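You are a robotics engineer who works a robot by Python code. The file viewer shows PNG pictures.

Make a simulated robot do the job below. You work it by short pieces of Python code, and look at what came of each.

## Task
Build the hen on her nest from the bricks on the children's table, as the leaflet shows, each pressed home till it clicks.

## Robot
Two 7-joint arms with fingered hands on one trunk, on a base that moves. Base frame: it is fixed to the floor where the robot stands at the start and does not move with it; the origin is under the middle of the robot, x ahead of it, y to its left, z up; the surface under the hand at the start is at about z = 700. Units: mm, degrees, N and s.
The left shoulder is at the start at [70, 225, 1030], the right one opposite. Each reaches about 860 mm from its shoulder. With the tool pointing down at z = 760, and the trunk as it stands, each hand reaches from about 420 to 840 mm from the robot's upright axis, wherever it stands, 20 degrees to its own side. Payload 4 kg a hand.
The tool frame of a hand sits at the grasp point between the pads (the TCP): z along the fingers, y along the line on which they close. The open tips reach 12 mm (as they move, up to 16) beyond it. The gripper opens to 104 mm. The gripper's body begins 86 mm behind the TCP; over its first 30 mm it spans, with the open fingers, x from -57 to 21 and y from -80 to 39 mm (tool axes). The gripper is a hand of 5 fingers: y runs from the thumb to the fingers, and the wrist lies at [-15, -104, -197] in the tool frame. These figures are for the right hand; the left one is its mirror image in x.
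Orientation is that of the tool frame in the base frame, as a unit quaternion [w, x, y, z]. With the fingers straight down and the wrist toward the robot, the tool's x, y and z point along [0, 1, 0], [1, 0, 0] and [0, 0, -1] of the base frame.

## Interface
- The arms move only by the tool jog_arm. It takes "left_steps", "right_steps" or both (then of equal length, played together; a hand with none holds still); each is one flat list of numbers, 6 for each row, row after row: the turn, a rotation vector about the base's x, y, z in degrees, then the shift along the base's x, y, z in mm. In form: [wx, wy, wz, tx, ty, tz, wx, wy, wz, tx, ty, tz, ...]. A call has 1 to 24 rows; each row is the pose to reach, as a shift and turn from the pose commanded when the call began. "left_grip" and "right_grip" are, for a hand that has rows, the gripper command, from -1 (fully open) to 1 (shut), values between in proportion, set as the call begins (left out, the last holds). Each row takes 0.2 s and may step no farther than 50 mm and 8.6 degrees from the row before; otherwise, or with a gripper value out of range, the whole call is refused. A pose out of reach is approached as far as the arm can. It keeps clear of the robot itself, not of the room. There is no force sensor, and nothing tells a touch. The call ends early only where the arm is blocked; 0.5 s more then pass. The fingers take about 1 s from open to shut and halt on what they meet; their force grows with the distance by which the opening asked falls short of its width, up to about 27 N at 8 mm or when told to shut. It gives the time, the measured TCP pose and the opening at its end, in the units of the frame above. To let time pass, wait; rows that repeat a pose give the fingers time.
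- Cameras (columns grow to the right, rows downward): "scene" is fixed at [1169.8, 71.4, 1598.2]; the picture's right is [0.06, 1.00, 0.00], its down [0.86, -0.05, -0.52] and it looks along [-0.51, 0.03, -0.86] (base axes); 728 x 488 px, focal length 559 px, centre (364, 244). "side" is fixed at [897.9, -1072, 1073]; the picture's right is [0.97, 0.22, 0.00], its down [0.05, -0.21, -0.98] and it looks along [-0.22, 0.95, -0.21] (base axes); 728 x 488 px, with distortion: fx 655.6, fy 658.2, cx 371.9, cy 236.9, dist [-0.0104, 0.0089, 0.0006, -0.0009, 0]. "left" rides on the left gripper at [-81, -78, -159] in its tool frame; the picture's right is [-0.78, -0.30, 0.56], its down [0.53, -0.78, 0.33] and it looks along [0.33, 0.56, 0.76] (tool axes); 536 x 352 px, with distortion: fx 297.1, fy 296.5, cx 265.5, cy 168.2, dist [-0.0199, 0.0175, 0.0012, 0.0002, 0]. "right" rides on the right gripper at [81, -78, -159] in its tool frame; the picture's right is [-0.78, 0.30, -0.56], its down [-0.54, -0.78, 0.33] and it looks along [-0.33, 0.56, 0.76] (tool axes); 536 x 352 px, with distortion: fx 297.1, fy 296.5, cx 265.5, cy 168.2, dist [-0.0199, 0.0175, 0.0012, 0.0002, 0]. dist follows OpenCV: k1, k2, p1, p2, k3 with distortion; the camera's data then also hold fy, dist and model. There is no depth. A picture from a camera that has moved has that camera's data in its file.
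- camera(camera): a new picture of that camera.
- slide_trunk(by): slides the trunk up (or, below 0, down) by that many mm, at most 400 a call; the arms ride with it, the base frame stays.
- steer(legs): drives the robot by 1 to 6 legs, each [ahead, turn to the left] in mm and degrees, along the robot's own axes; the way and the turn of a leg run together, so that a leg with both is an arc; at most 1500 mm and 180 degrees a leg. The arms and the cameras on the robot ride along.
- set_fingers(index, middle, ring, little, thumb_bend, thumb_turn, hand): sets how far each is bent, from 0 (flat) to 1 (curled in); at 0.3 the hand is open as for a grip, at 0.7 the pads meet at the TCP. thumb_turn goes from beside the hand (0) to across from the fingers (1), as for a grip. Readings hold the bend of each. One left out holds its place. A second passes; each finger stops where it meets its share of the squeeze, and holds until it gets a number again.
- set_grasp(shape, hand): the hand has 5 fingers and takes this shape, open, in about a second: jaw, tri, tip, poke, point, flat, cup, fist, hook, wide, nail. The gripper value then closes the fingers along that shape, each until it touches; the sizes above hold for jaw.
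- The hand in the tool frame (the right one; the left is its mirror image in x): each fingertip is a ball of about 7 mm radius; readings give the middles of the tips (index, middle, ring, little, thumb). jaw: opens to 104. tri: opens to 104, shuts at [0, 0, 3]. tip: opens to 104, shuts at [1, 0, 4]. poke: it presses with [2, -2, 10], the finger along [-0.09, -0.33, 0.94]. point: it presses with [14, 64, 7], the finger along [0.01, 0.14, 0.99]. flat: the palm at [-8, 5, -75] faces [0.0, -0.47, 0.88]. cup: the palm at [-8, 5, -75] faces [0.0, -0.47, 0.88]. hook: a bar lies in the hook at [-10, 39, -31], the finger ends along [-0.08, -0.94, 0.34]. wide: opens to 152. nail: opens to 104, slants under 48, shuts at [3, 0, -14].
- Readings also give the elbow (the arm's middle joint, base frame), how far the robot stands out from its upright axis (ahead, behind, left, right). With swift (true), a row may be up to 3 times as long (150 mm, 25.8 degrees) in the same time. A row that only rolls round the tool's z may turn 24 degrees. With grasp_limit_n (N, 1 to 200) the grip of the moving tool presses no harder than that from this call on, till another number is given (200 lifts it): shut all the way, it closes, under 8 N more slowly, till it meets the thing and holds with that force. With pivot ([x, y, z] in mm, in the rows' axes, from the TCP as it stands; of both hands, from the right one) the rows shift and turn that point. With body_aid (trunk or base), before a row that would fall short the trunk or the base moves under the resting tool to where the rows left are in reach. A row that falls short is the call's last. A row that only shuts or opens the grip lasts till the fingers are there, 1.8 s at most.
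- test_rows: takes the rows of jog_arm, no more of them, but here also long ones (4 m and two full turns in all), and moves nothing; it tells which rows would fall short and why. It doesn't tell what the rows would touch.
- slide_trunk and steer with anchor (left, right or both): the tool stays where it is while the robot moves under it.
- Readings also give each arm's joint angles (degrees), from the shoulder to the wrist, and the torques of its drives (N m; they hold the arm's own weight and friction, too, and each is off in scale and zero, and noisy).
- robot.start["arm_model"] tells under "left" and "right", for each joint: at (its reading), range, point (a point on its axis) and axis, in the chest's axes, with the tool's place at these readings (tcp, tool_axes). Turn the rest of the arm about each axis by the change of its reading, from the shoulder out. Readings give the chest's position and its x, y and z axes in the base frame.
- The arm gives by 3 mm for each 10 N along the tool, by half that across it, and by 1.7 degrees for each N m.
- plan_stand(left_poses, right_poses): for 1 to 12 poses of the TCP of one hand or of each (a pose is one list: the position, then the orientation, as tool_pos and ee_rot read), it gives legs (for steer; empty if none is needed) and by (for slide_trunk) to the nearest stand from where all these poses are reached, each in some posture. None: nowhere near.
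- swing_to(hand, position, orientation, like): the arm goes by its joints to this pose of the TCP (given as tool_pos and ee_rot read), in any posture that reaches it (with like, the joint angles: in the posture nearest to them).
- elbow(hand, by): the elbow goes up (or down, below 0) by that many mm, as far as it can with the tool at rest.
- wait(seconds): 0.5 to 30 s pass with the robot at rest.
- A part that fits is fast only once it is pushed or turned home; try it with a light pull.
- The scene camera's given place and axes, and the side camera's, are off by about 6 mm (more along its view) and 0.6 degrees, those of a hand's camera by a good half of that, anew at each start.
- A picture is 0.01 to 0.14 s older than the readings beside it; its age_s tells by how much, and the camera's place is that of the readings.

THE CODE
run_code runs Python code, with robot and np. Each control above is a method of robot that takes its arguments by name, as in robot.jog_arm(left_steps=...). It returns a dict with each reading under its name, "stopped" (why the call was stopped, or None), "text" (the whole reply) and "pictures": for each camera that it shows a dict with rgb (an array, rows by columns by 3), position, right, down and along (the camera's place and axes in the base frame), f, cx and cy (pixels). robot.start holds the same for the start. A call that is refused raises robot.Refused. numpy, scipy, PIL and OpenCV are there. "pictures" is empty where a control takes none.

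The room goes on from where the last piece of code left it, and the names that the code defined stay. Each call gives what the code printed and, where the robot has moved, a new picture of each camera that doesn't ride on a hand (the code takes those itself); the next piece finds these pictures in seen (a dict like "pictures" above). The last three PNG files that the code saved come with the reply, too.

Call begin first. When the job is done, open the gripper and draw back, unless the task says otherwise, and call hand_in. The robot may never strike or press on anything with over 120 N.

Request:
begin()

```text
The code runs in /workdir/runs/start0.
time: 0.0
left_tool_pos: [506.7, 340.8, 1016.7]
left_ee_rot: [0.0, 0.707, 0.707, -0.001]
left_width: 104.1
left_shape: jaw
left_bend: [0.3, 0.3, 0.3, 0.3, 0.3, 0.97]
left_fingertips: [[-6.7, 57.8, 2.8], [11.2, 58.9, 3.8], [28.2, 60.3, 0.4], [42.8, 56.8, -19.0], [0.5, -58.8, 2.4]]
left_joint angles: [65.8, 51.4, -17.6, 110.0, 61.8, -115.1, 29.4]
left_joint torques: [14.35, 3.48, 3.78, 0.88, -0.37, 1.0, 0.02]
left_elbow: [269.8, 475.8, 959.6]
right_tool_pos: [500.5, -96.1, 894.5]
right_ee_rot: [0.0, 0.707, 0.707, 0.0]
right_width: 103.6
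right_shape: jaw
right_bend: [0.3, 0.3, 0.3, 0.3, 0.3, 0.97]
right_fingertips: [[6.2, 58.6, 2.5], [-11.6, 58.4, 4.3], [-28.7, 59.0, 0.4], [-43.1, 56.2, -19.3], [-0.1, -59.2, 2.4]]
right_joint angles: [63.7, 25.8, -47.4, 120.7, 41.0, -115.2, 61.1]
right_joint torques: [12.1, 0.4, 6.19, 2.6, -0.55, 0.31, -0.07]
right_elbow: [350.9, -355.8, 907.8]
trunk travel left (down, up): [-525.0, 415.0]
robot x, y, heading: [4.8, -0.4, -0.2]
stands out: [582.0, 270.0, 559.0, 431.0]
chest position: [-0.1, -0.1, 1028.7]
chest axes: [[1.0, 0.0, -0.0002], [0.0, 1.0, -0.0001], [0.0002, 0.0001, 1.0]]
at 0 s; pictures: scene, side
```

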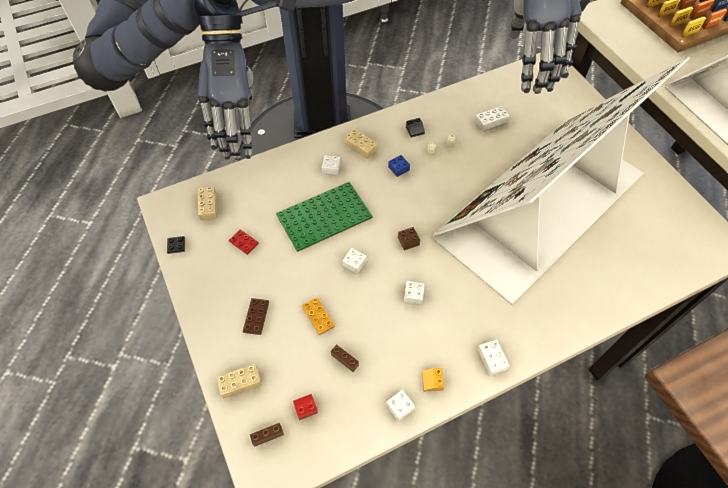

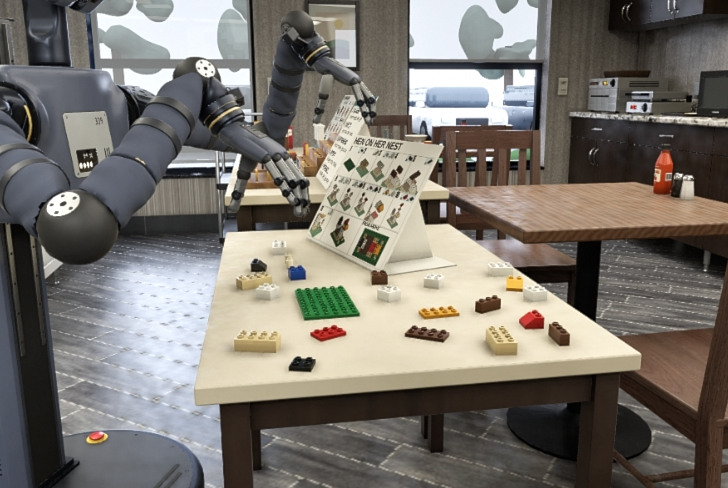

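```python
import numpy as np, cv2, time
from PIL import Image
print(robot.start.keys())
print(robot.start['arm_model'])
for c in ['left','right']:
    r=robot.camera(camera=c)
    p=r['pictures'][c]
    print({k:v for k,v in p.items() if k!='rgb'})
    Image.fromarray(p['rgb']).resize((1072,704),Image.LANCZOS).save(c+'.png')
print({k:{kk:vv for kk,vv in v.items() if kk!='rgb'} for k,v in robot.start['pictures'].items()})
im=robot.start['pictures']['side']['rgb']
Image.fromarray(im[120:290,290:470]).resize((1080,1020),Image.LANCZOS).save('z.png')
```

```text
dict_keys(['stopped', 'text', 'time', 'left_tool_pos', 'left_ee_rot', 'left_width', 'left_shape', 'left_bend', 'left_fingertips', 'left_joint angles', 'left_joint torques', 'left_elbow', 'right_tool_pos', 'right_ee_rot', 'right_width', 'right_shape', 'right_bend', 'right_fingertips', 'right_joint angles', 'right_joint torques', 'right_elbow', 'trunk travel left (down, up)', 'robot x, y, heading', 'stands out', 'chest position', 'chest axes', 'pictures', 'arm_model'])
{'left': {'at': [65.79, 51.38, -17.55, 110.01, 61.82, -115.12, 29.38], 'range': [[-66.0, 170.0], [-23.0, 147.0], [-147.0, 147.0], [2.0, 144.0], [-164.0, 164.0], [-115.0, 115.0], [-172.0, 172.0]], 'point': [[69.8, 154.9, 0.1], [69.8, 224.9, 0.1], [126.2, 302.2, -25.2], [269.8, 479.0, -68.9], [321.8, 448.3, 12.4], [400.7, 354.6, 183.9], [433.9, 354.6, 140.0]], 'axis': [[0.0, -1.0, -0.0001], [0.41, -0.0001, 0.9121], [-0.5693, -0.7813, 0.2558], [0.5558, -0.595, -0.5806], [-0.3745, 0.4443, -0.8139], [-0.3918, -0.8714, -0.2954], [-0.6019, -0.0001, 0.7986]], 'slides': [False, False, False, False, False, False, False], 'tcp': [505.2, 339.7, -13.3], 'tool_axes': [[0.0, 1.0, 0.0001], [1.0, 0.0, 0.0001], [0.0001, 0.0001, -1.0]]}, 'right': {'at': [63.65, 25.84, -47.45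, 120.75, 41.02, -115.17, 61.1], 'range': [[-66.0, 170.0], [-23.0, 147.0], [-147.0, 147.0], [2.0, 144.0], [-164.0, 164.0], [-115.0, 115.0], [-172.0, 172.0]], 'point': [[69.8, -155.1, 0.1], [69.8, -225.1, 0.1], [149.7, -268.3, -39.5], [347.8, -355.7, -122.4], [376.8, -277.8, -64.8], [396.4, -110.7, 62.2], [429.5, -110.7, 18.3]], 'axis': [[0.0, -1.0, -0.0001], [-0.4436, 0.0001, -0.8962], [0.8066, -0.4359, -0.3993], [0.0626, -0.6087, 0.7909], [0.0928, 0.7926, 0.6026], [0.6995, -0.4826, 0.5271], [0.6019, 0.0002, -0.7986]], 'slides': [False, False, False, False, False, False, False], 'tcp': [500.8, -95.7, -135.0], 'tool_axes': [[-0.0008, 1.0, -0.0004], [1.0, 0.0008, 0.0001], [0.0001, -0.0004, -1.0]]}}
{'position': array([ 426.7,  257.8, 1174.8]), 'right': array([-0.2966, -0.7759, -0.5567]), 'down': array([-0.7768,  0.5351, -0.3319]), 'along': array([ 0.5555,  0.334 , -0.7615]), 'f': 297.1, 'cx': 265.5, 'cy': 168.2, 'fy': 296.5, 'dist': array([-0.0199,  0.0175,  0.0012,  0.0002,  0.    ]), 'model': 'radial', 'age_s': 0.034}
{'position': array([ 423.3,  -14.7, 1053.7]), 'right': array([ 0.2957, -0.7751,  0.5584]), 'down': array([-0.7758, -0.536 , -0.3331]), 'along': array([ 0.5575, -0.3347, -0.7597]), 'f': 297.1, 'cx': 265.5, 'cy': 168.2, 'fy': 296.5, 'dist': array([-0.0199,  0.0175,  0.0012,  0.0002,  0.    ]), 'model': 'radial', 'age_s': 0.02}
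{'scene': {'position': array([1169.8,   71.4, 1598.2]), 'right': array([0.0584, 0.9983, 0.    ]), 'down': array([ 0.8553, -0.05  , -0.5157]), 'along': array([-0.5148,  0.0301, -0.8568]), 'f': 559.4, 'cx': 364.0, 'cy': 244.0, 'age_s': 0.033}, 'right': {'position': array([ 423.3,  -14.7, 1053.7]), 'right': array([ 0.2957, -0.7751,  0.5584]), 'down': array([-0.7758, -0.536 , -0.3331]), 'along': array([ 0.5575, -0.3347, -0.7597]), 'f': 297.1, 'cx': 265.5, 'cy': 168.2, 'fy': 296.5, 'dist': array([-0.0199,  0.0175,  0.0012,  0.0002,  0.    ]), 'model': 'radial', 'age_s': 0.02}, 'left': {'position': array([ 426.7,  257.8, 1174.8]), 'right': array([-0.2966, -0.7759, -0.5567]), 'down': array([-0.7768,  0.5351, -0.3319]), 'along': array([ 0.5555,  0.334 , -0.7615]), 'f': 297.1, 'cx': 265.5, 'cy': 168.2, 'fy': 296.5, 'dist': array([-0.0199,  0.0175,  0.0012,  0.0002,  0.    ]), 'model': 'radial', 'age_s': 0.034}, 'side': {'position': array([  897.9, -1072. ,  1073. ]), 'right': array([0.9747, 0.2235, 0.    ]), 'down': array([ 0.0472, -0.2057, -0.9775]), 'along': array([-0.2185,  0.9528, -0.211 ]), 'f': 655.6, 'cx': 371.9, 'cy': 236.9, 'fy': 658.2, 'dist': array([-0.0104,  0.0089,  0.0006, -0.0009,  0.    ]), 'model': 'radial', 'age_s': 0.025}}
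at 0 s; pictures: left.png, right.png, z.png
```

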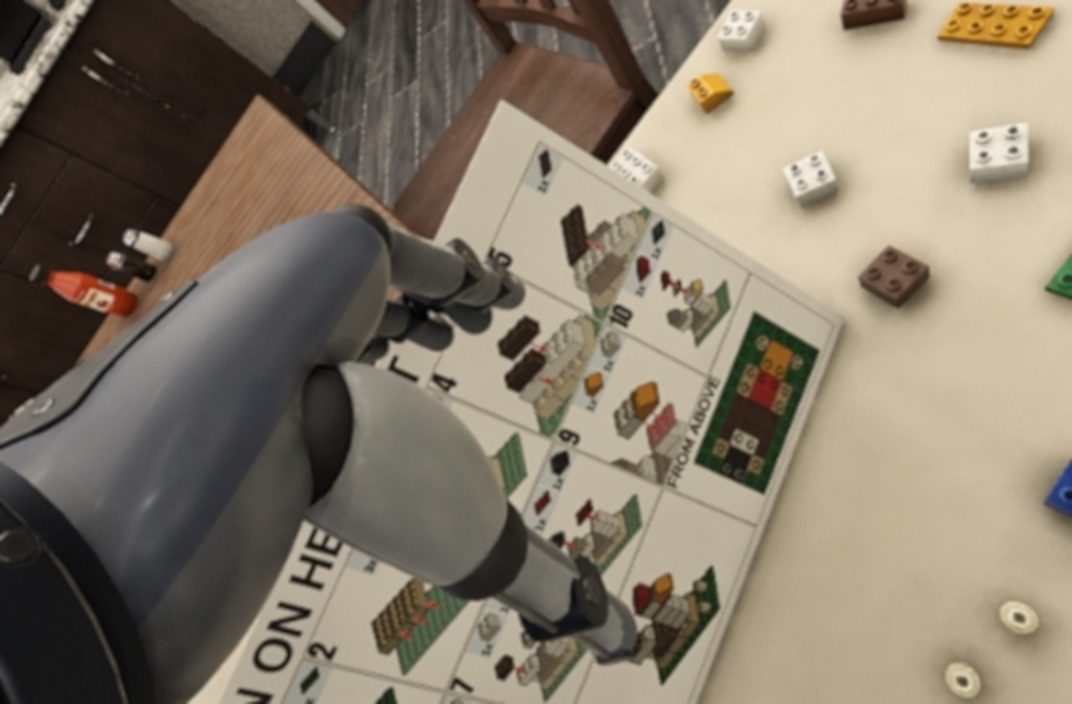

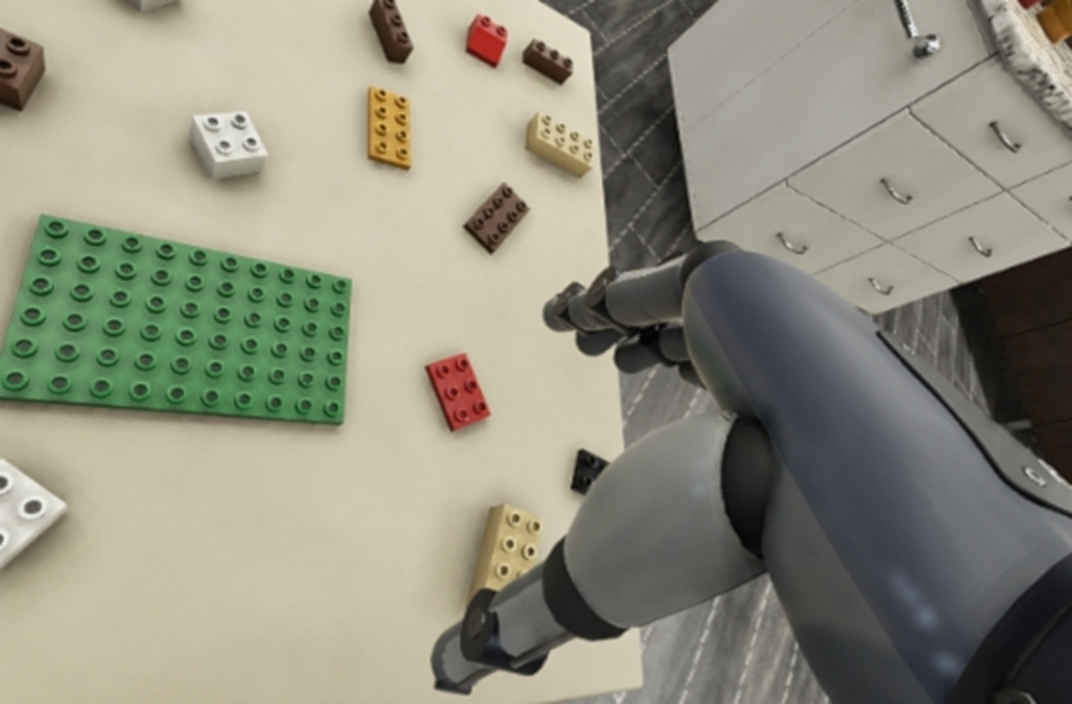

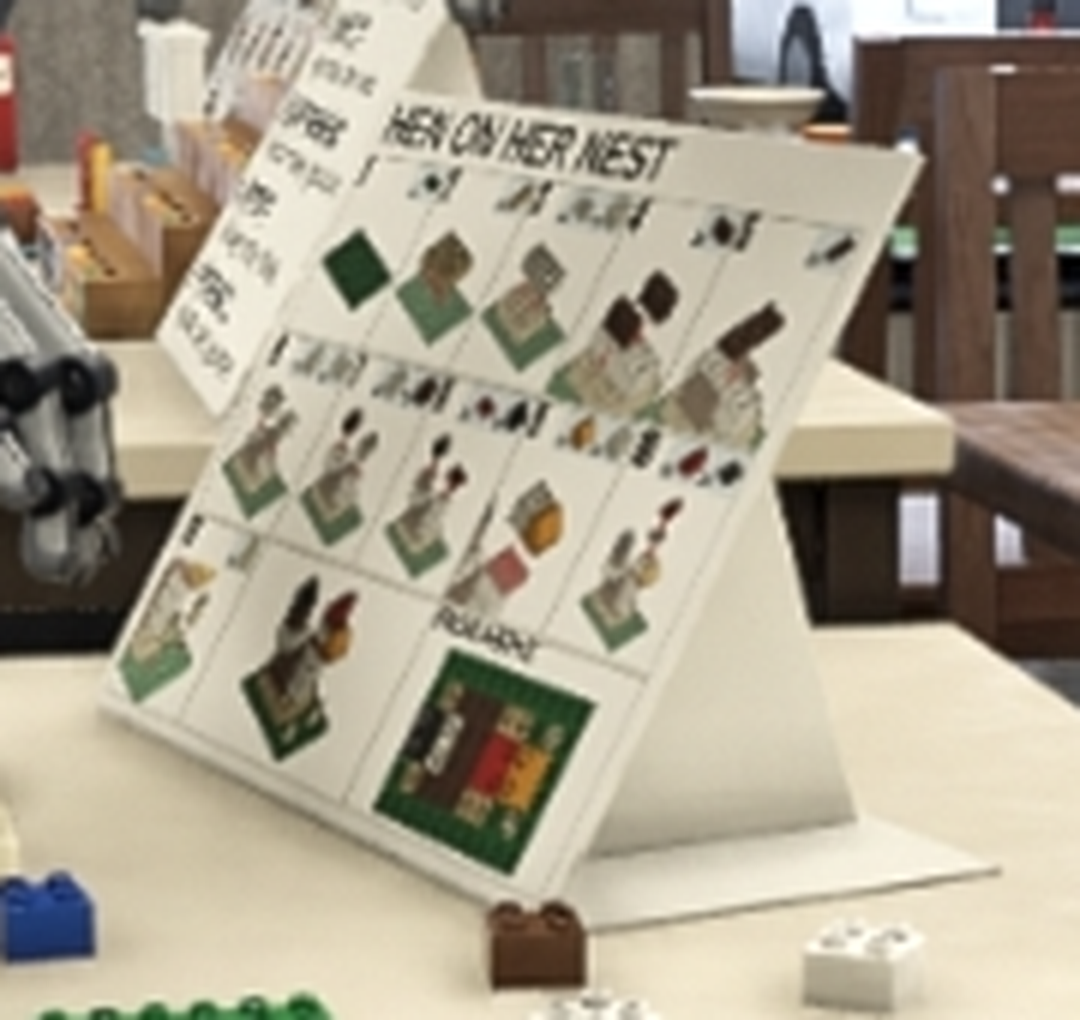

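```python
lib = r'''
import numpy as np, cv2, time, pickle
from PIL import Image
from scipy.spatial.transform import Rotation as Rot
def Kof(p): return np.array([[p['f'],0,p['cx']],[0,p.get('fy',p['f']),p['cy']],[0,0,1.]])
def Dof(p): return np.array(p.get('dist',np.zeros(5)),float)
def Rof(p):
    M=np.array([p['right'],p['down'],p['along']],float); u,s,vt=np.linalg.svd(M); return u@vt
def proj(p,X):
    X=np.atleast_2d(np.array(X,float)); Xc=(X-p['position'])@Rof(p).T
    uv,_=cv2.projectPoints(Xc,np.zeros(3),np.zeros(3),Kof(p),Dof(p)); return uv.reshape(-1,2)
def rays(p,uv):
    uv=np.atleast_2d(np.array(uv,float)); n=cv2.undistortPoints(uv.reshape(-1,1,2),Kof(p),Dof(p)).reshape(-1,2)
    d=np.c_[n,np.ones(len(n))]@Rof(p); return d/np.linalg.norm(d,axis=1)[:,None]
def onz(p,uv,z):
    d=rays(p,uv); t=(z-p['position'][2])/d[:,2]; return p['position']+d*t[:,None]
def tri(obs):
    A=np.zeros((3,3));b=np.zeros(3)
    for p,uv in obs:
        d=rays(p,uv)[0]; M=np.eye(3)-np.outer(d,d); A+=M; b+=M@p['position']
    X=np.linalg.solve(A,b)
    return X,[float(np.linalg.norm(proj(p,X)[0]-uv)) for p,uv in obs]
def q2R(q): return Rot.from_quat([q[1],q[2],q[3],q[0]]).as_matrix()
def R2q(R):
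    q=Rot.from_matrix(R).as_quat(); return [float(q[3]),float(q[0]),float(q[1]),float(q[2])]
def rv(v): return Rot.from_rotvec(np.radians(v)).as_matrix()
def Rz(a): return rv([0,0,a])
def Rx(a): return rv([a,0,0])
def Ry(a): return rv([0,a,0])
R0=np.array([[0,1,0],[1,0,0],[0,0,-1.]])
def save(im,name,s=2,box=None):
    if isinstance(im,dict): im=im['rgb']
    if box is not None: im=im[box[1]:box[3],box[0]:box[2]]
    Image.fromarray(im).resize((int(im.shape[1]*s),int(im.shape[0]*s)),Image.LANCZOS).save(name+'.png')
def planeview(p,O,ex,ey,w,h,s=4):
    # O top-left corner, ex, ey unit vectors, size w,h mm
    u,v=np.meshgrid((np.arange(int(w*s))+.5)/s,(np.arange(int(h*s))+.5)/s)
    X=np.array(O)+u.reshape(-1,1)*np.array(ex)+v.reshape(-1,1)*np.array(ey)
    Xc=(X-p['position'])@Rof(p).T
    x=Xc[:,0]/Xc[:,2];y=Xc[:,1]/Xc[:,2];r2=x*x+y*y;k1,k2,p1,p2,k3=Dof(p)
    f=1+k1*r2+k2*r2*r2
    xd=x*f+2*p1*x*y+p2*(r2+2*x*x);yd=y*f+p1*(r2+2*y*y)+2*p2*x*y
    K=Kof(p);mx=(K[0,0]*xd+K[0,2]);my=(K[1,1]*yd+K[1,2]); mx[Xc[:,2]<=0]=-100
    return cv2.remap(p['rgb'],mx.reshape(u.shape).astype('f4'),my.reshape(u.shape).astype('f4'),cv2.INTER_CUBIC)
'''
open('lib.py','w').write(lib); exec(lib)
np.set_printoptions(precision=2,suppress=True,linewidth=160)
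S=robot.start['pictures']; sc=S['scene']; sd=S['side']
for n,a,b in [('tablecorner',(138,198),(195,391)),('plate1',(277,212),(305,316)),('plate2',(297,250),(359,313)),('plate3',(372,214),(342,286)),('plate4',(349,182),(295,289)),
  ('leafBR',(435,236),(380,271)),('leafTR',(540,196),(444,146)),('leafTL',(688,59),(356,135)),('foot',(513,302),(456,265))]:
    print(n,tri([(sc,a),(sd,b)]))
print(onz(sc,[(138,198),(235,487),(545,58),(727,278),(320,487)],700))
save(sc,'sc',2)
save(sd,'sd',2.5,(180,200,660,420))
```

```text
tablecorner (array([ 490.75, -340.03,  691.15]), [0.42788120396887125, 0.6393241198071302])
plate1 (array([550.13, -60.77, 705.4 ]), [0.6380679717313185, 0.7219981641556201])
plate2 (array([635.95, -22.09, 704.07]), [1.0673980782255903, 1.1461593648808004])
plate3 (array([565.43, 121.97, 706.41]), [0.956431660858913, 0.9374127887871422])
plate4 (array([483.75,  81.03, 705.88]), [1.6176544798315051, 1.6671752823410677])
leafBR (array([619.57, 236.73, 708.12]), [2.597004572380267, 2.3138766616517152])
leafTR (array([730.5 , 341.4 , 967.65]), [1.7267350641253767, 1.114268245032188])
leafTL (array([462.01, 648.2 , 966.29]), [1.8635625605909365, 1.1224708843328477])
foot (array([764.26, 358.17, 701.03]), [0.4468378760652661, 0.35193852489605015])
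[[ 498.41 -335.69  700.  ]
 [1039.55 -112.95  700.  ]
 [ 147.09  556.01  700.  ]
 [ 740.04  753.93  700.  ]
 [1046.92   13.11  700.  ]]
at 0 s; pictures: sc.png, sd.png
```

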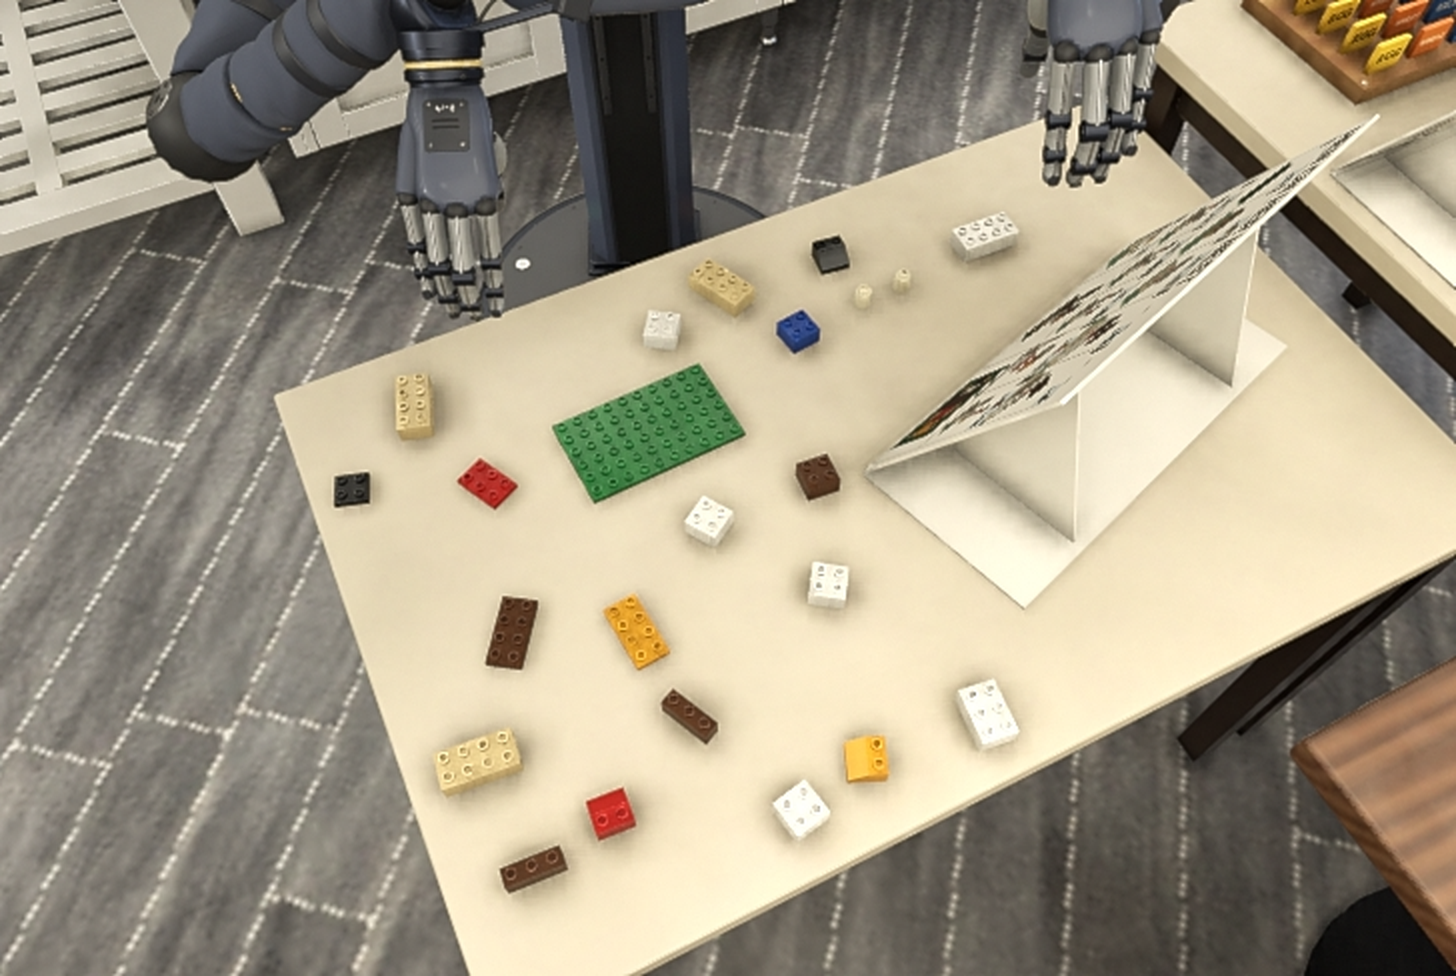

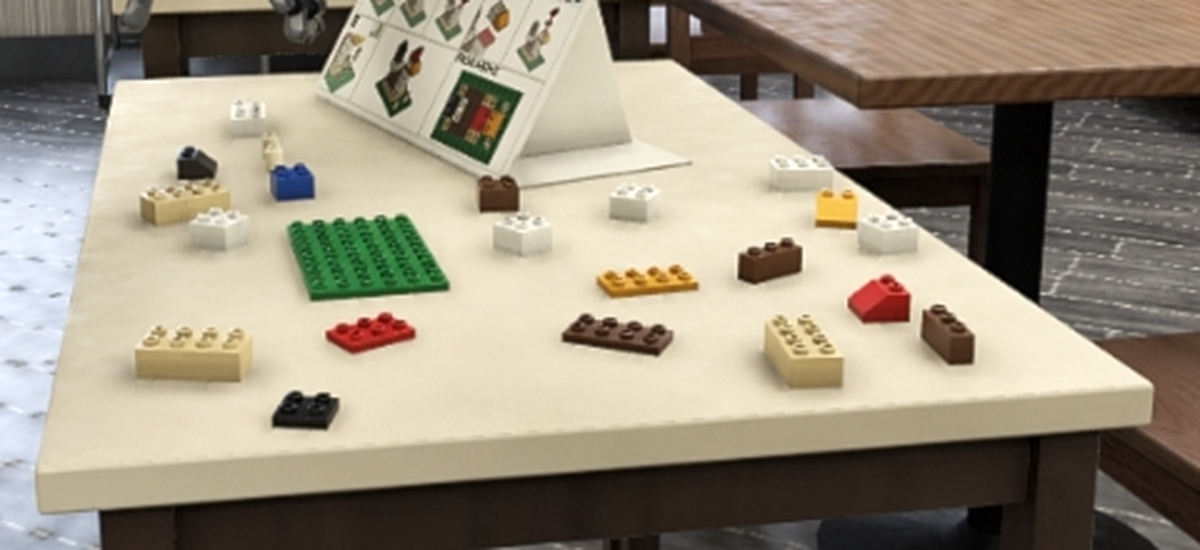

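```python
lib2 = r'''
from scipy.optimize import least_squares
AM=robot.start['arm_model']
def fk(hand,q,chest=None,full=False):
    m=AM[hand]; R=np.eye(3); t=np.zeros(3); pts=[]
    for i in range(7):
        a=np.array(m['axis'][i]);a=a/np.linalg.norm(a);p=np.array(m['point'][i])
        pts.append(R@p+t)
        Ri=rv(a*(q[i]-m['at'][i])); t=t+R@(p-Ri@p); R=R@Ri
    P=R@np.array(m['tcp'])+t; Rt=R@np.array(m['tool_axes']).T
    if chest is None: chest=(np.array(ST['chest position']),np.array(ST['chest axes']).T)
    c,A=chest
    if full: return c+A@P,A@Rt,[c+A@x for x in pts]
    return c+A@P,A@Rt
def ik(hand,P,R,q0=None,chest=None,margin=3,w=0.02):
    rg=np.array(AM[hand]['range']); lo=rg[:,0]+margin; hi=rg[:,1]-margin
    if q0 is None: q0=ST[hand+'_joint angles']
    q0=np.clip(np.array(q0,float),lo+.1,hi-.1)
    def f(q):
        p,r=fk(hand,q,chest); return np.r_[p-P,3*np.degrees(Rot.from_matrix(r@R.T).as_rotvec()),w*(q-q0)]
    s=least_squares(f,q0,bounds=(lo,hi),max_nfev=60)
    return s.x,float(np.linalg.norm(s.fun[:6]))
ST=dict(robot.start)
CMD={}
def upd(r):
    for k,v in r.items():
        if k not in('pictures',): ST[k]=v
    return r
def meas(h): return np.array(ST[h+'_tool_pos'],float),q2R(ST[h+'_ee_rot'])
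def sync(h): CMD[h]=meas(h)
sync('left');sync('right')
def mkrows(h,wps,step=40,astep=7.5):
    P0,Rc=CMD[h]; rows=[];poses=[]; Pp,Rp=P0,Rc
    for P,R in wps:
        P=np.array(P,float); R=Rp if R is None else R
        w=Rot.from_matrix(R@Rp.T).as_rotvec()
        n=max(1,int(np.ceil(max(np.linalg.norm(P-Pp)/step,np.degrees(np.linalg.norm(w))/astep)-1e-6)))
        for i in range(1,n+1):
            poses.append((Pp+(P-Pp)*i/n,Rot.from_rotvec(w*i/n).as_matrix()@Rp))
        Pp,Rp=P,R
    return poses
def flat(h,poses):
    P0,Rc=CMD[h]; out=[]
    for P,R in poses: out+=list(np.degrees(Rot.from_matrix(R@Rc.T).as_rotvec()))+list(P-P0)
    return [float(x) for x in out]
def path(h,wps,step=40,astep=7.5,grip=None,hold=0,quiet=False,**kw):
    poses=mkrows(h,wps,step,astep); poses+= [poses[-1]]*hold
    for i in range(0,len(poses),24):
        ch=poses[i:i+24]; a={h+'_steps':flat(h,ch)}
        if grip is not None and i==0: a[h+'_grip']=float(grip)
        r=upd(robot.jog_arm(**a,**kw))
        CMD[h]=ch[-1]
        if r['stopped']:
            print('STOPPED',r['stopped']); print(r['text'][:600]); sync(h); break
    if not quiet: rep(h)
    return r
def go(h,P,R=None,**kw): return path(h,[(P,R)],**kw)
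def rel(h,d,**kw): return go(h,CMD[h][0]+np.array(d,float),**kw)
def rep(h):
    P,R=meas(h); print(h,'t=%.1f'%ST['time'],'pos',P,'err',P-CMD[h][0],'rot err',np.degrees(Rot.from_matrix(R@CMD[h][1].T).as_rotvec()),'w',ST[h+'_width'],'q',ST[h+'_joint angles'])
def test(h,wps):
    r=robot.test_rows(**{h+'_steps':flat(h,[(np.array(P,float),R) for P,R in wps])}); return r['text']
PICS=[]
def cam(c):
    r=upd(robot.camera(camera=c)); p=dict(r['pictures'][c]); p['cam']=c
    if c in('left','right'): p['tool']=meas(c); p['tips']=np.array(ST[c+'_fingertips'])
    p['id']=len(PICS); PICS.append(p); return p
CAMT={}
for h in ('left','right'):
    p=robot.start['pictures'][h]; P,R=meas(h)
    CAMT[h]=(R.T@(p['position']-P),Rof(p)@R)   # position in tool, rows = cam axes in tool
def toolforcam(h,C,along,down):
    a=np.array(along,float);a/=np.linalg.norm(a);d=np.array(down,float);d-=a*(a@d);d/=np.linalg.norm(d);r=np.cross(d,a)
    R=np.array([r,d,a]).T@CAMT[h][1]; return np.array(C)-R@CAMT[h][0],R
'''
open('lib2.py','w').write(lib2); exec(lib2)
print(CAMT)
LO=np.array([462,648,966.]); lex=np.array([0.658,-0.753,0]); ley=-np.array([0.369,0.346,0.863]); ln=np.cross(ley,lex); print(ln)
for u,v in [(100,150),(200,150),(300,150)]:
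  for roll in [-60,-30,0,30,60]:
    T=LO+u*lex+v*ley; C=T+280*ln
    P,R=toolforcam('right',C,-ln,rv(-ln*roll)@ley)
    q,e=ik('right',P,R)
    print(u,roll,P,q,round(e,1),fk('right',q,full=True)[2][3])
```

```text
{'left': (array([ -83.22,  -80.22, -157.87]), array([[-0.78, -0.3 ,  0.56],
       [ 0.54, -0.78,  0.33],
       [ 0.34,  0.56,  0.76]])), 'right': (array([  81.4,  -77.2, -159.2]), array([[-0.78,  0.3 , -0.56],
       [-0.54, -0.78,  0.33],
       [-0.33,  0.56,  0.76]]))}
[-0.65 -0.57  0.51]
100 -60 [427.19 440.45 863.82] [ 83.18 -20.   -89.98  72.9   45.19 -33.58  34.41] 61.0 [370.87 -93.49 992.83]
100 -30 [412.95 447.04 852.92] [ 75.83 -20.   -89.98  73.93  26.7  -32.68  71.17] 45.0 [363.79 -93.49 954.57]
100 0 [399.2  459.89 849.67] [ 67.08 -20.   -89.98  75.83   4.57 -35.18 109.16] 44.4 [349.08 -93.49 910.71]
100 30 [389.61 475.54 854.93] [ 59.6  -20.   -89.99  77.56 -11.18 -39.53 141.86] 61.0 [331.33 -93.49 875.36]
100 60 [386.76 489.82 867.3 ] [ 55.96 -20.   -89.99  79.33 -16.56 -44.12 168.89] 88.4 [321.04 -93.49 859.02]
200 -60 [492.99 365.15 863.82] [ 88.54 -20.   -89.88  63.39  63.12 -38.92  18.23] 8.7 [ 372.91  -93.49 1021.13]
200 -30 [478.75 371.74 852.92] [ 63.88 -20.   -69.21  69.42  34.36 -45.98  36.58] 0.0 [345.59 -94.73 901.49]
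200 0 [465.   384.59 849.67] [ 51.21 -20.   -66.9   74.91  12.43 -42.41  70.06] 0.0 [311.49 -95.01 844.59]
200 30 [455.41 400.24 854.93] [ 54.35 -20.   -79.61  75.23  -8.94 -45.13 127.19] 0.1 [318.38 -93.8  854.9 ]
200 60 [452.56 414.52 867.3 ] [ 59.02 -20.   -88.24  76.72 -14.2  -52.39 169.  ] 25.1 [330.08 -93.5  873.24]
300 -60 [558.79 289.85 863.82] [ 69.43 -16.23 -59.41  63.08  50.3  -56.92  -9.8 ] 0.0 [ 365.5  -116.42  928.74]
300 -30 [544.55 296.44 852.92] [ 60.93 -11.26 -59.5   71.94  43.57 -47.33  19.83] 0.0 [ 354.66 -143.87  882.07]
300 0 [530.8  309.29 849.67] [ 50.18 -10.92 -57.68  78.35  26.03 -40.9   53.33] 0.0 [ 323.04 -146.06  831.57]
300 30 [521.21 324.94 854.93] [ 36.21 -17.48 -51.9   81.06   2.47 -39.33  83.32] 0.0 [ 262.9  -111.03  785.94]
300 60 [518.36 339.22 867.3 ] [ 35.97 -20.   -59.55  79.55 -20.37 -44.55 133.54] 0.0 [256.67 -96.1  788.55]
at 0 s; pictures: none, as the robot has not moved
```

```python
q,e=ik('left',np.array([470,430,1180.]),R0@Rx(0)); print(q,e)
Rl=Ry(-25)@R0
print(ik('left',np.array([480,430,1180.]),Rl))
go('left',[480,430,1180.],Rl)
T=LO+230*lex+150*ley; C=T+300*ln
P,R=toolforcam('right',C,-ln,rv(-ln*-15)@ley)
print(P); print(test('right',[([500,100,900],R),(P,R)]))
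```

```text
[ 118.75   63.07  -59.84   82.63   82.93 -112.     17.19] 0.03685249627356167
(array([  79.37,   59.8 ,   -7.21,  103.23,   63.68, -107.29,   15.75]), 0.003257485676638368)
left t=1.6 pos [ 478.8  430.3 1179.4] err [-1.2  0.3 -0.6] rot err [ 0.27 -0.24 -0.11] w 104.1 q [84.7, 68.7, -19.5, 103.1, 71.7, -98.5, 19.1]
[478.31 343.62 860.34]
every row is in reach
right fingertips at the last pose, as now bent (base frame): [[517.0, 381.0, 886.0], [529.0, 372.0, 878.0], [541.0, 360.0, 874.0], [549.0, 338.0, 882.0], [436.0, 314.0, 834.0]]
at 2 s; pictures: scene, side
```

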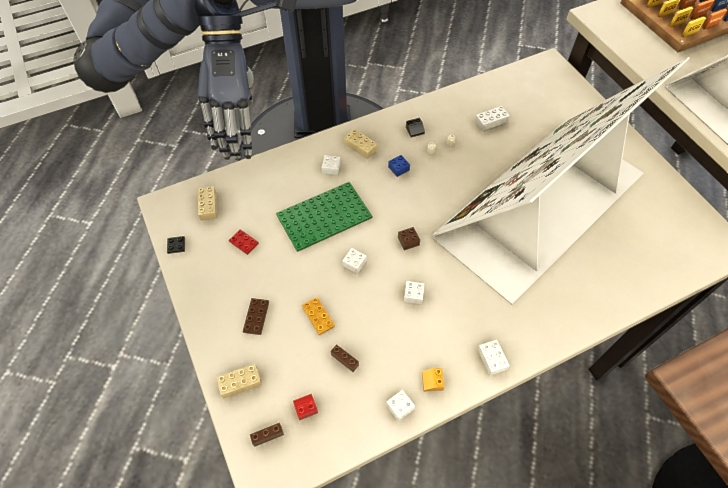

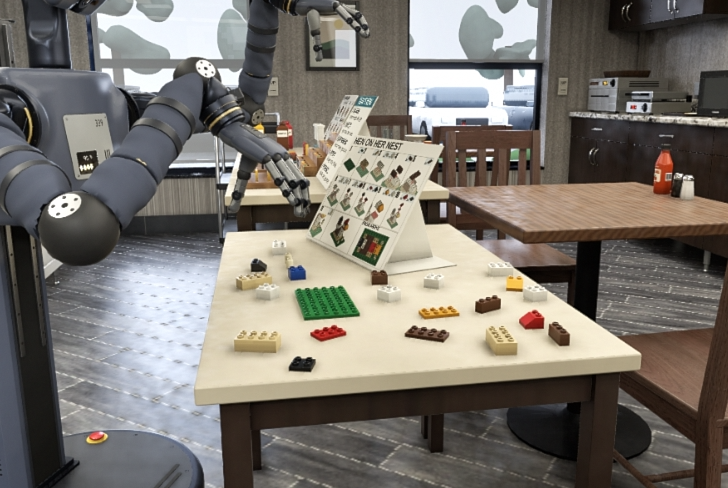

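```python
upd(robot.set_grasp(shape='fist',hand='right'))
path('right',[([500,100,900],R),(P,R)])
p=cam('right'); save(p,'a',2.5)
save(planeview(p,LO-10*lex-10*ley,lex,ley,430,325,3),'b',1)
```

```text
right t=6.9 pos [477.1 344.8 861.9] err [-1.21  1.18  1.56] rot err [-0.17 -0.03  0.08] w 96.0 q [62.9, -12.1, -72.3, 80.2, 28.1, -44.2, 59.2]
at 7 s; pictures: scene, side, a.png, b.png
```

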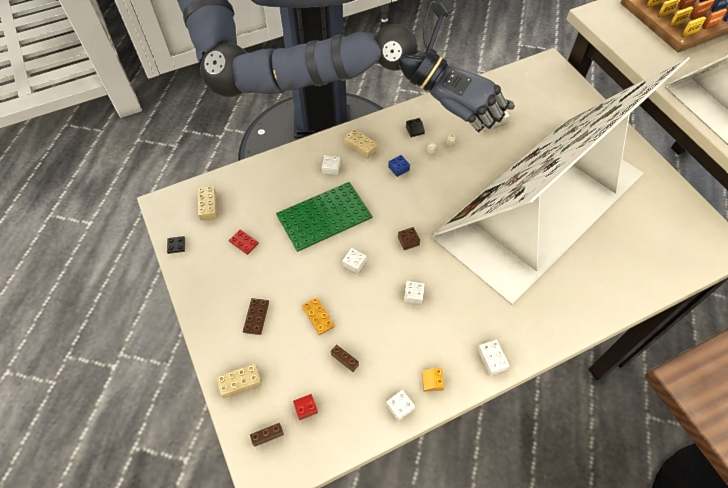

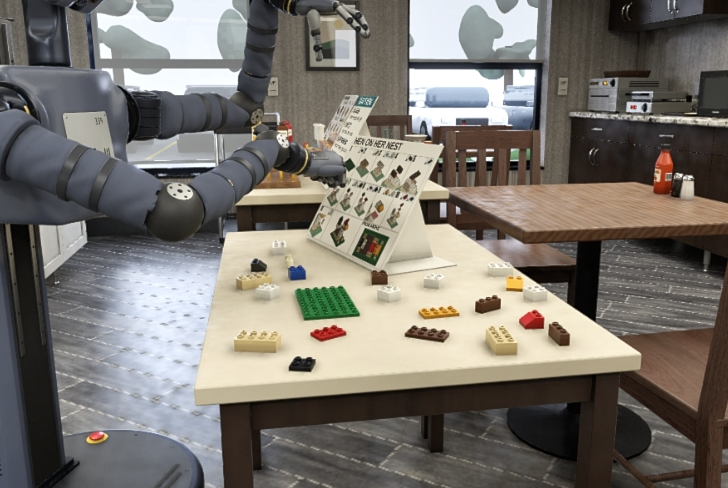

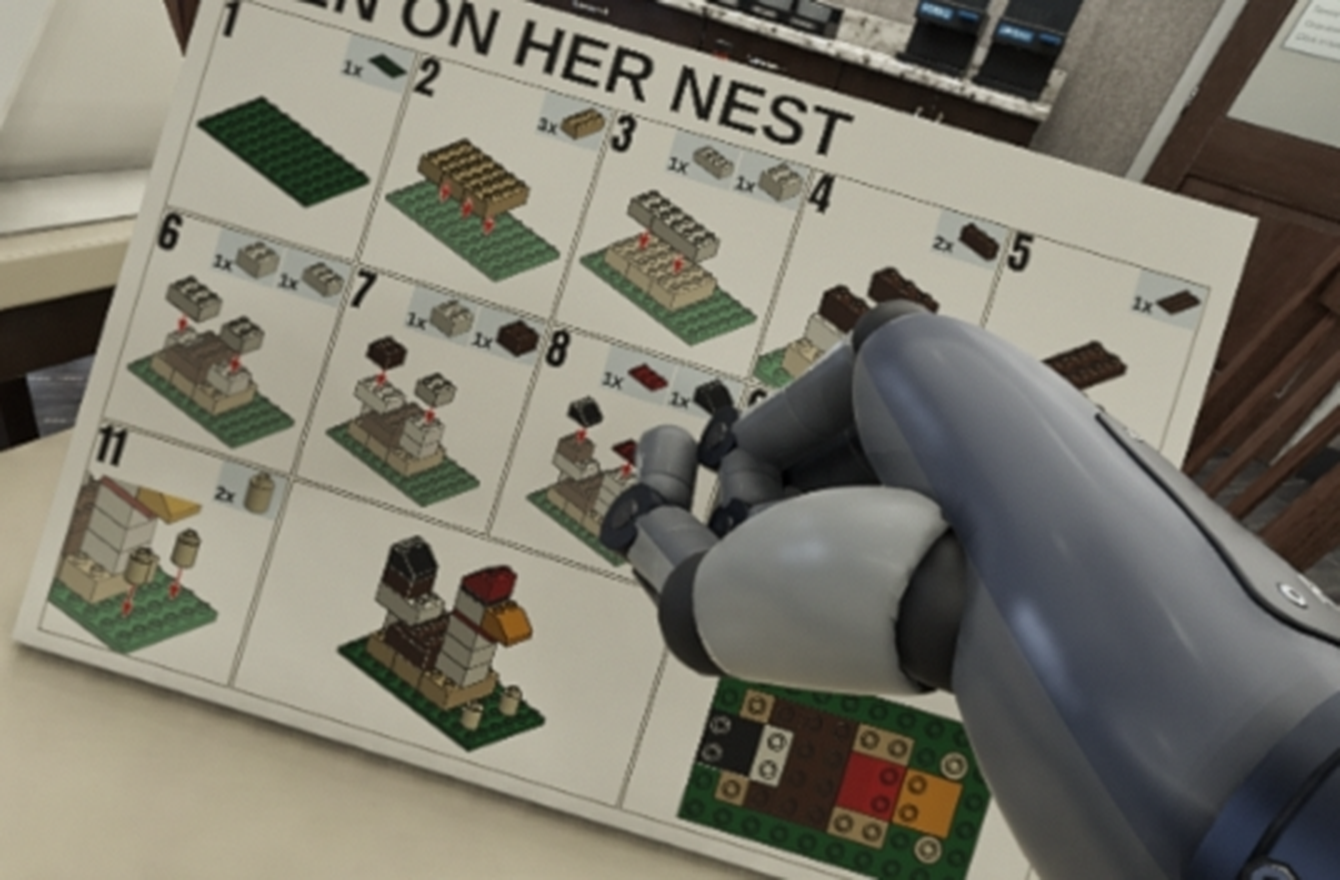

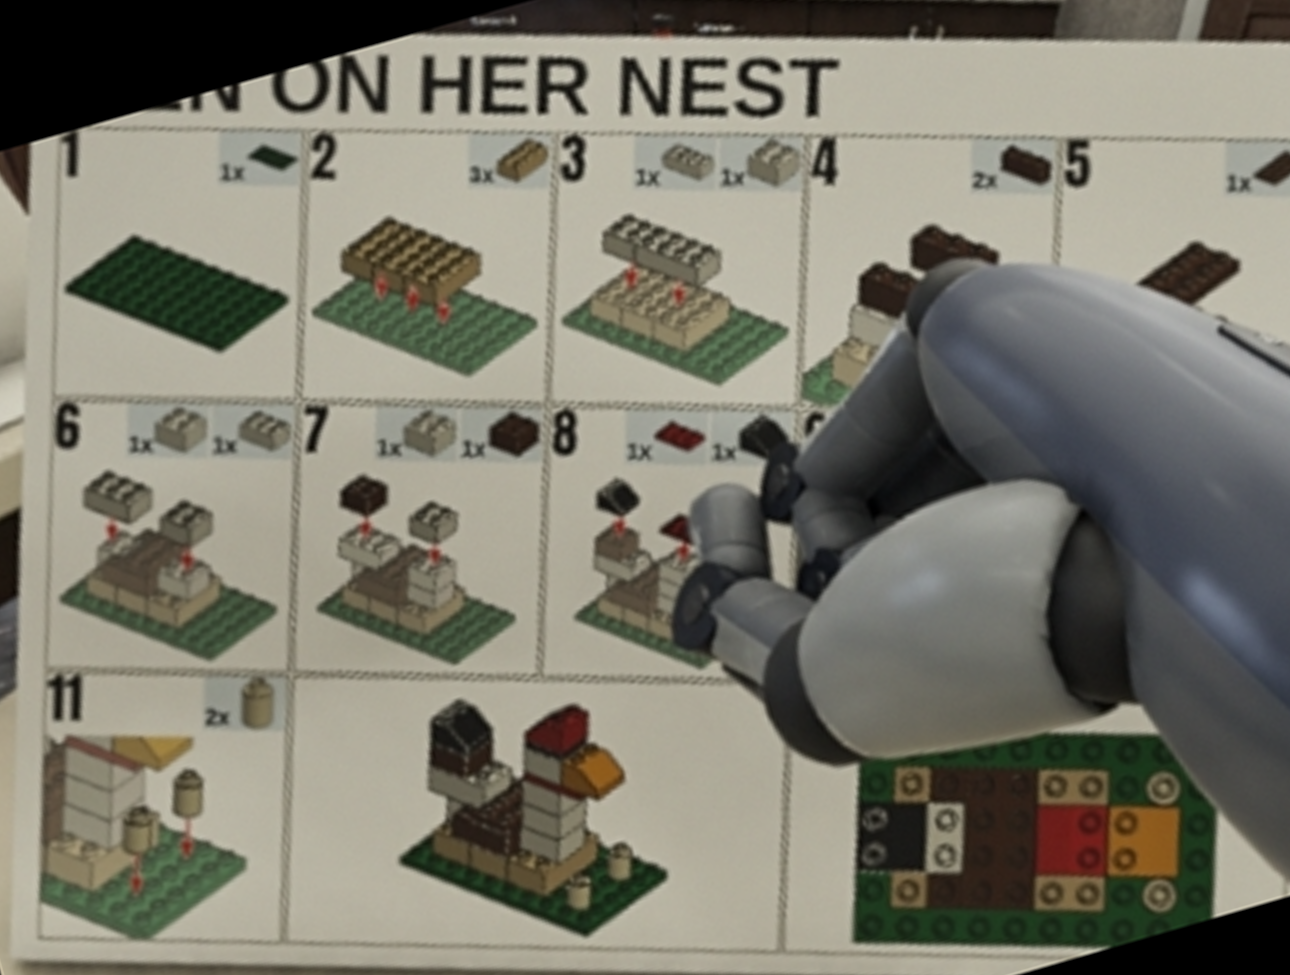

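```python
TR,e=tri([(p,(503.6,86.5)),(sc,(540,196)),(sd,(444,146))]);print(TR,e)
BL,e=tri([(p,(4.5,255.5)),(sd,(307,238))]);print(BL,e)
pl=robot.start['pictures']['left']
print(tri([(p,(503.6,86.5)),(pl,(251,49.5))]))
print(tri([(sc,(435,236)),(pl,(421.5,159.5))]))
save(sc,'a',6,(420,40,700,250))
```

```text
[734.46 325.97 968.83] [14.456284324361382, 10.848253410464386, 0.6449057594229756]
[347.14 544.24 702.07] [4.84603166551559, 1.410767213973089]
(array([736.77, 313.28, 963.66]), [0.39472871970267687, 0.28636550763720314])
(array([619.92, 227.02, 703.62]), [5.674512969598594, 7.689345734128362])
at 7 s; pictures: a.png
```

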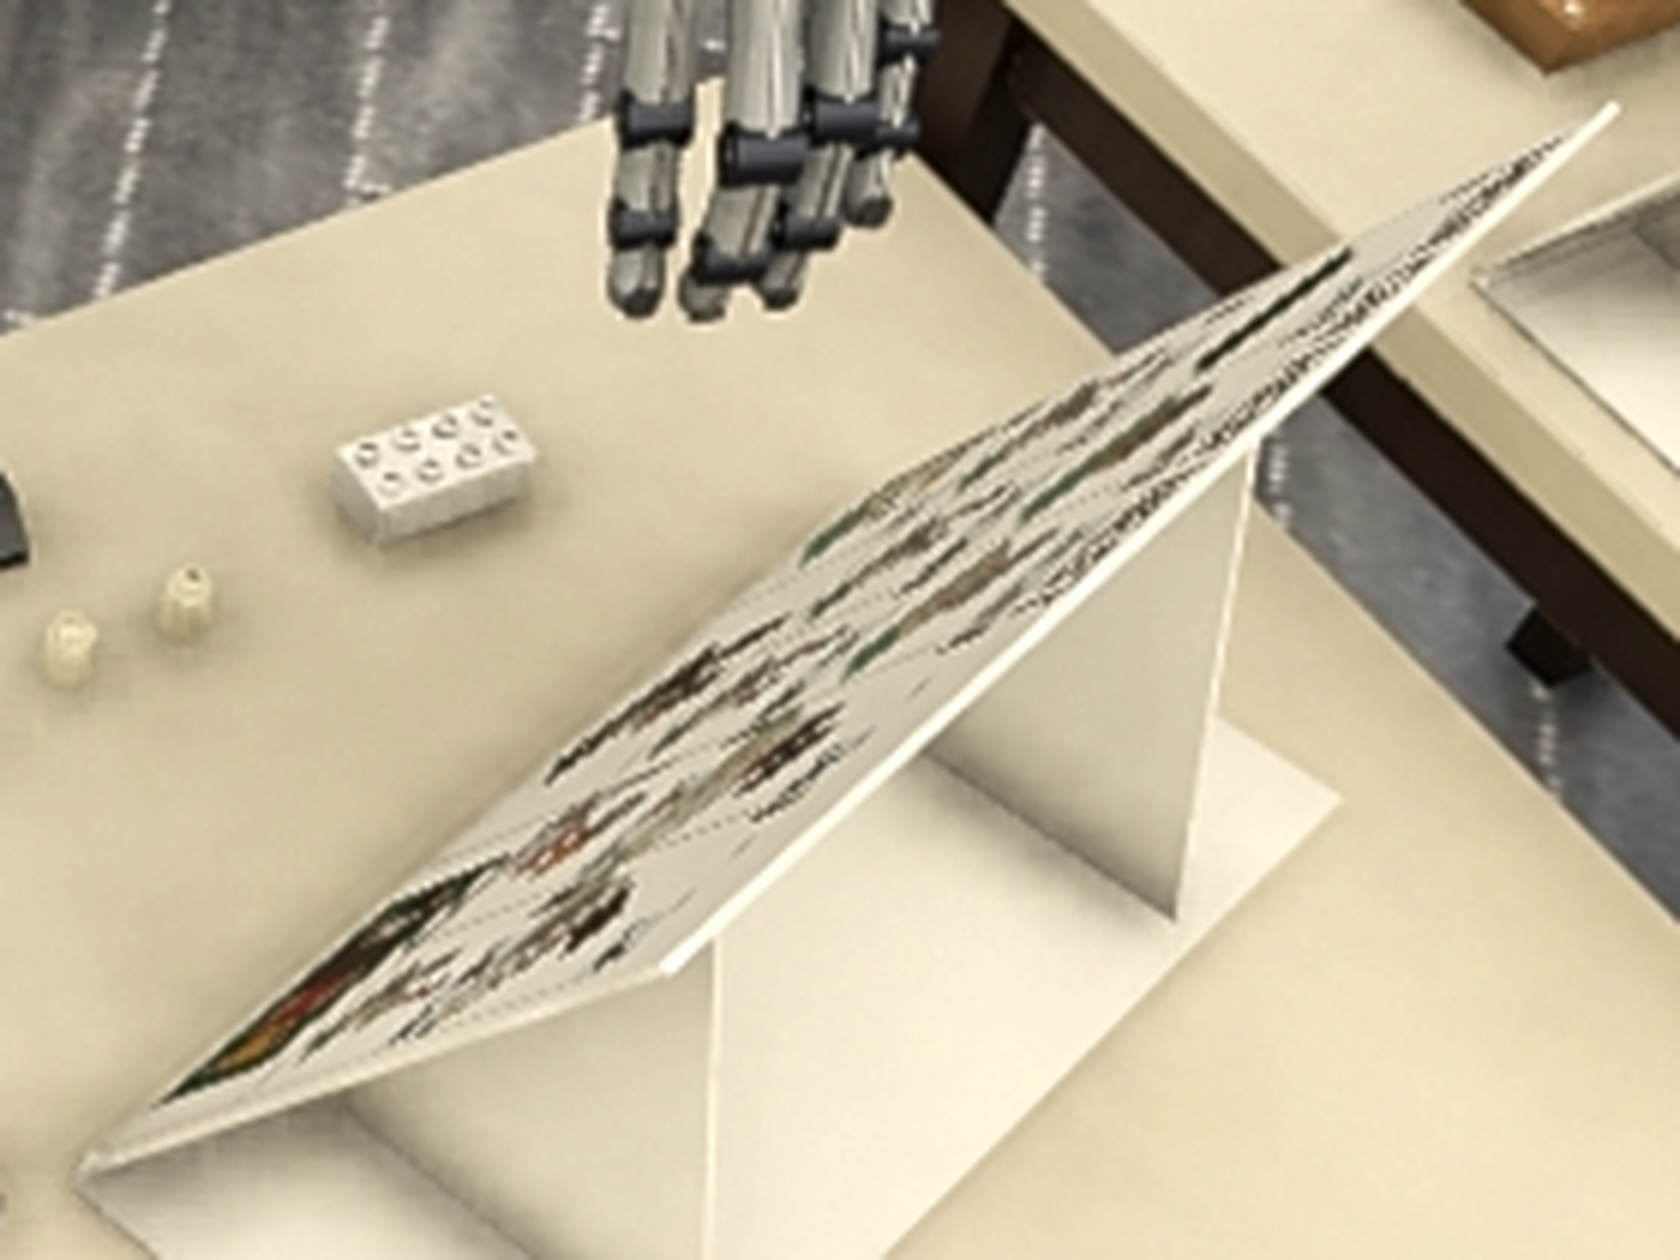

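```python
lex=np.array([0.65,-0.76,0]);lex/=np.linalg.norm(lex); hz=np.array([0.76,0.65,0]); ley=-(0.5*hz+0.866*np.array([0,0,1.])); ln=np.cross(ley,lex)
LO=np.array([620,225,704.])-420*lex-297*ley; print(LO,ln)
views=[]
for u,v in [(190,130),(280,130),(370,130),(440,130),(440,200),(370,200),(280,200),(190,200)]:
    C=LO+u*lex+v*ley+245*ln
    P,R=toolforcam('right',C,-ln,rv(-ln*-15)@ley)
    q,e=ik('right',P,R); pts=fk('right',q,full=True)[2]
    print(u,v,P,(P-LO)@ln,e,pts[3],pts[5])
    views.append((P,R))
print(test('right',views))
```

```text
[459.87 640.71 961.2 ] [-0.66 -0.56  0.5 ]
190 130 [489.1  406.97 844.08] 53.76582515481221 8.603592098433786 [363.63 -94.26 955.59] [416.99 211.42 942.34]
280 130 [547.6  338.57 844.08] 53.76582515481223 0.010496131157925985 [ 362.36 -133.34  907.48] [475.34 153.33 946.44]
370 130 [606.1  270.17 844.08] 53.765825154812156 0.027762280314424986 [ 374.8  -179.57  911.65] [533.81  84.94 946.45]
440 130 [651.6  216.97 844.08] 53.76582515481223 0.039587162760058935 [ 370.31 -192.57  896.78] [579.3   31.75 946.46]
440 200 [625.   194.22 783.46] 53.7658251548123 0.04539223945254062 [ 361.58 -235.58  875.29] [552.69   9.01 885.85]
370 200 [579.5  247.42 783.46] 53.76582515481224 0.01952207107874346 [ 369.43 -216.11  891.09] [507.22  62.19 885.83]
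280 200 [521.   315.82 783.46] 53.7658251548123 0.0040099677810926685 [ 347.03 -161.92  862.1 ] [448.75 130.58 885.83]
190 200 [462.5  384.22 783.46] 53.7658251548123 0.005497511330966859 [ 318.53 -101.3   851.86] [390.26 198.97 885.83]
right hand would fall short: row 1 (row 1: the arm would meet the robot's body; short by 15.0 mm and 0.0 degrees; another posture of the arm reaches the last pose; with body_aid the robot looks for a place from which the rows are in reach)
right fingertips at the last pose, as now bent (base frame): [[454.0, 350.0, 830.0], [463.0, 340.0, 821.0], [470.0, 327.0, 817.0], [479.0, 316.0, 816.0], [462.0, 394.0, 815.0]]
at 7 s; pictures: scene, side
```

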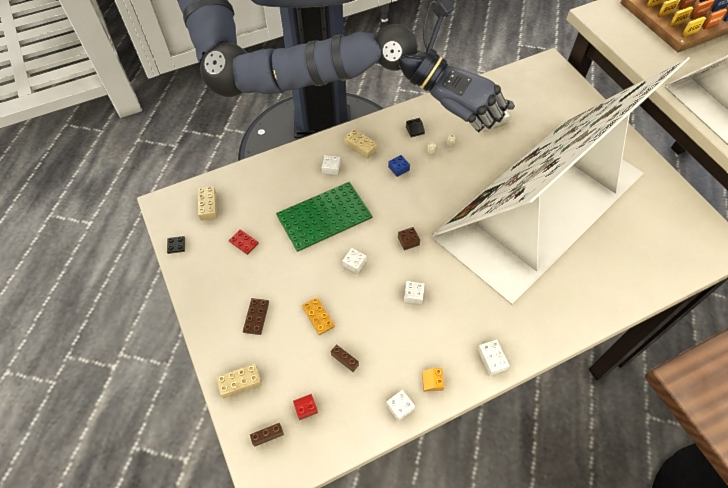

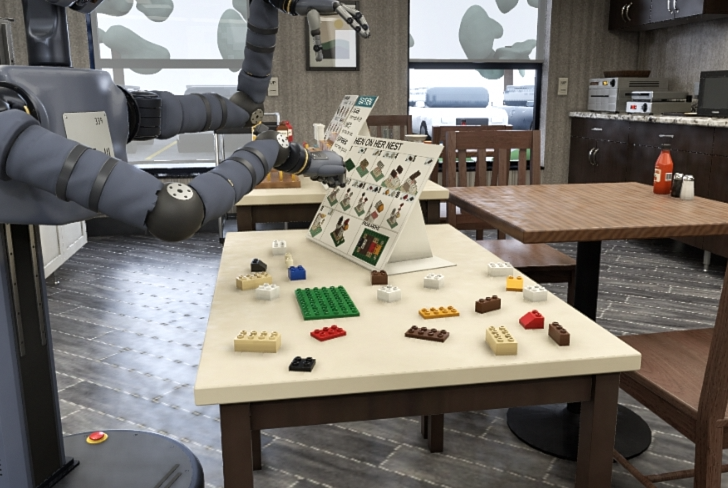

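```python
LP=[]
for u,v in [(220,130),(290,130),(370,130),(450,130),(450,200),(370,200),(290,200),(210,200)]:
    C=LO+u*lex+v*ley+240*ln
    P,R=toolforcam('right',C,-ln,rv(-ln*-15)@ley)
    box=np.array([[x,y,z] for x in(-58,28) for y in(-52,41) for z in(-129,-12)])@R.T+P
    if box[:,2].min()<745 or ((box-LO)@ln).min()<10: print('skip',u,v,box[:,2].min(),((box-LO)@ln).min()); continue
    r=go('right',P,R,quiet=True)
    if r['stopped']: break
    LP.append(cam('right'))
print(len(LP))
save(planeview(LP[0],LO+0*lex+20*ley,lex,ley,260,110,6),'a',1)
save(planeview(LP[3],LO+230*lex+20*ley,lex,ley,200,200,6),'b',1)
save(planeview(LP[-1],LO+0*lex+110*ley,lex,ley,260,190,6),'c',1)
```

```text
skip 450 200 742.0348422962132 15.614221575252817
skip 370 200 742.0348422962132 15.614221575252817
skip 290 200 742.0348422962132 15.61422157525286
skip 210 200 742.0348422962132 15.614221575252902
4
at 11 s; pictures: scene, side, a.png, b.png, c.png
```

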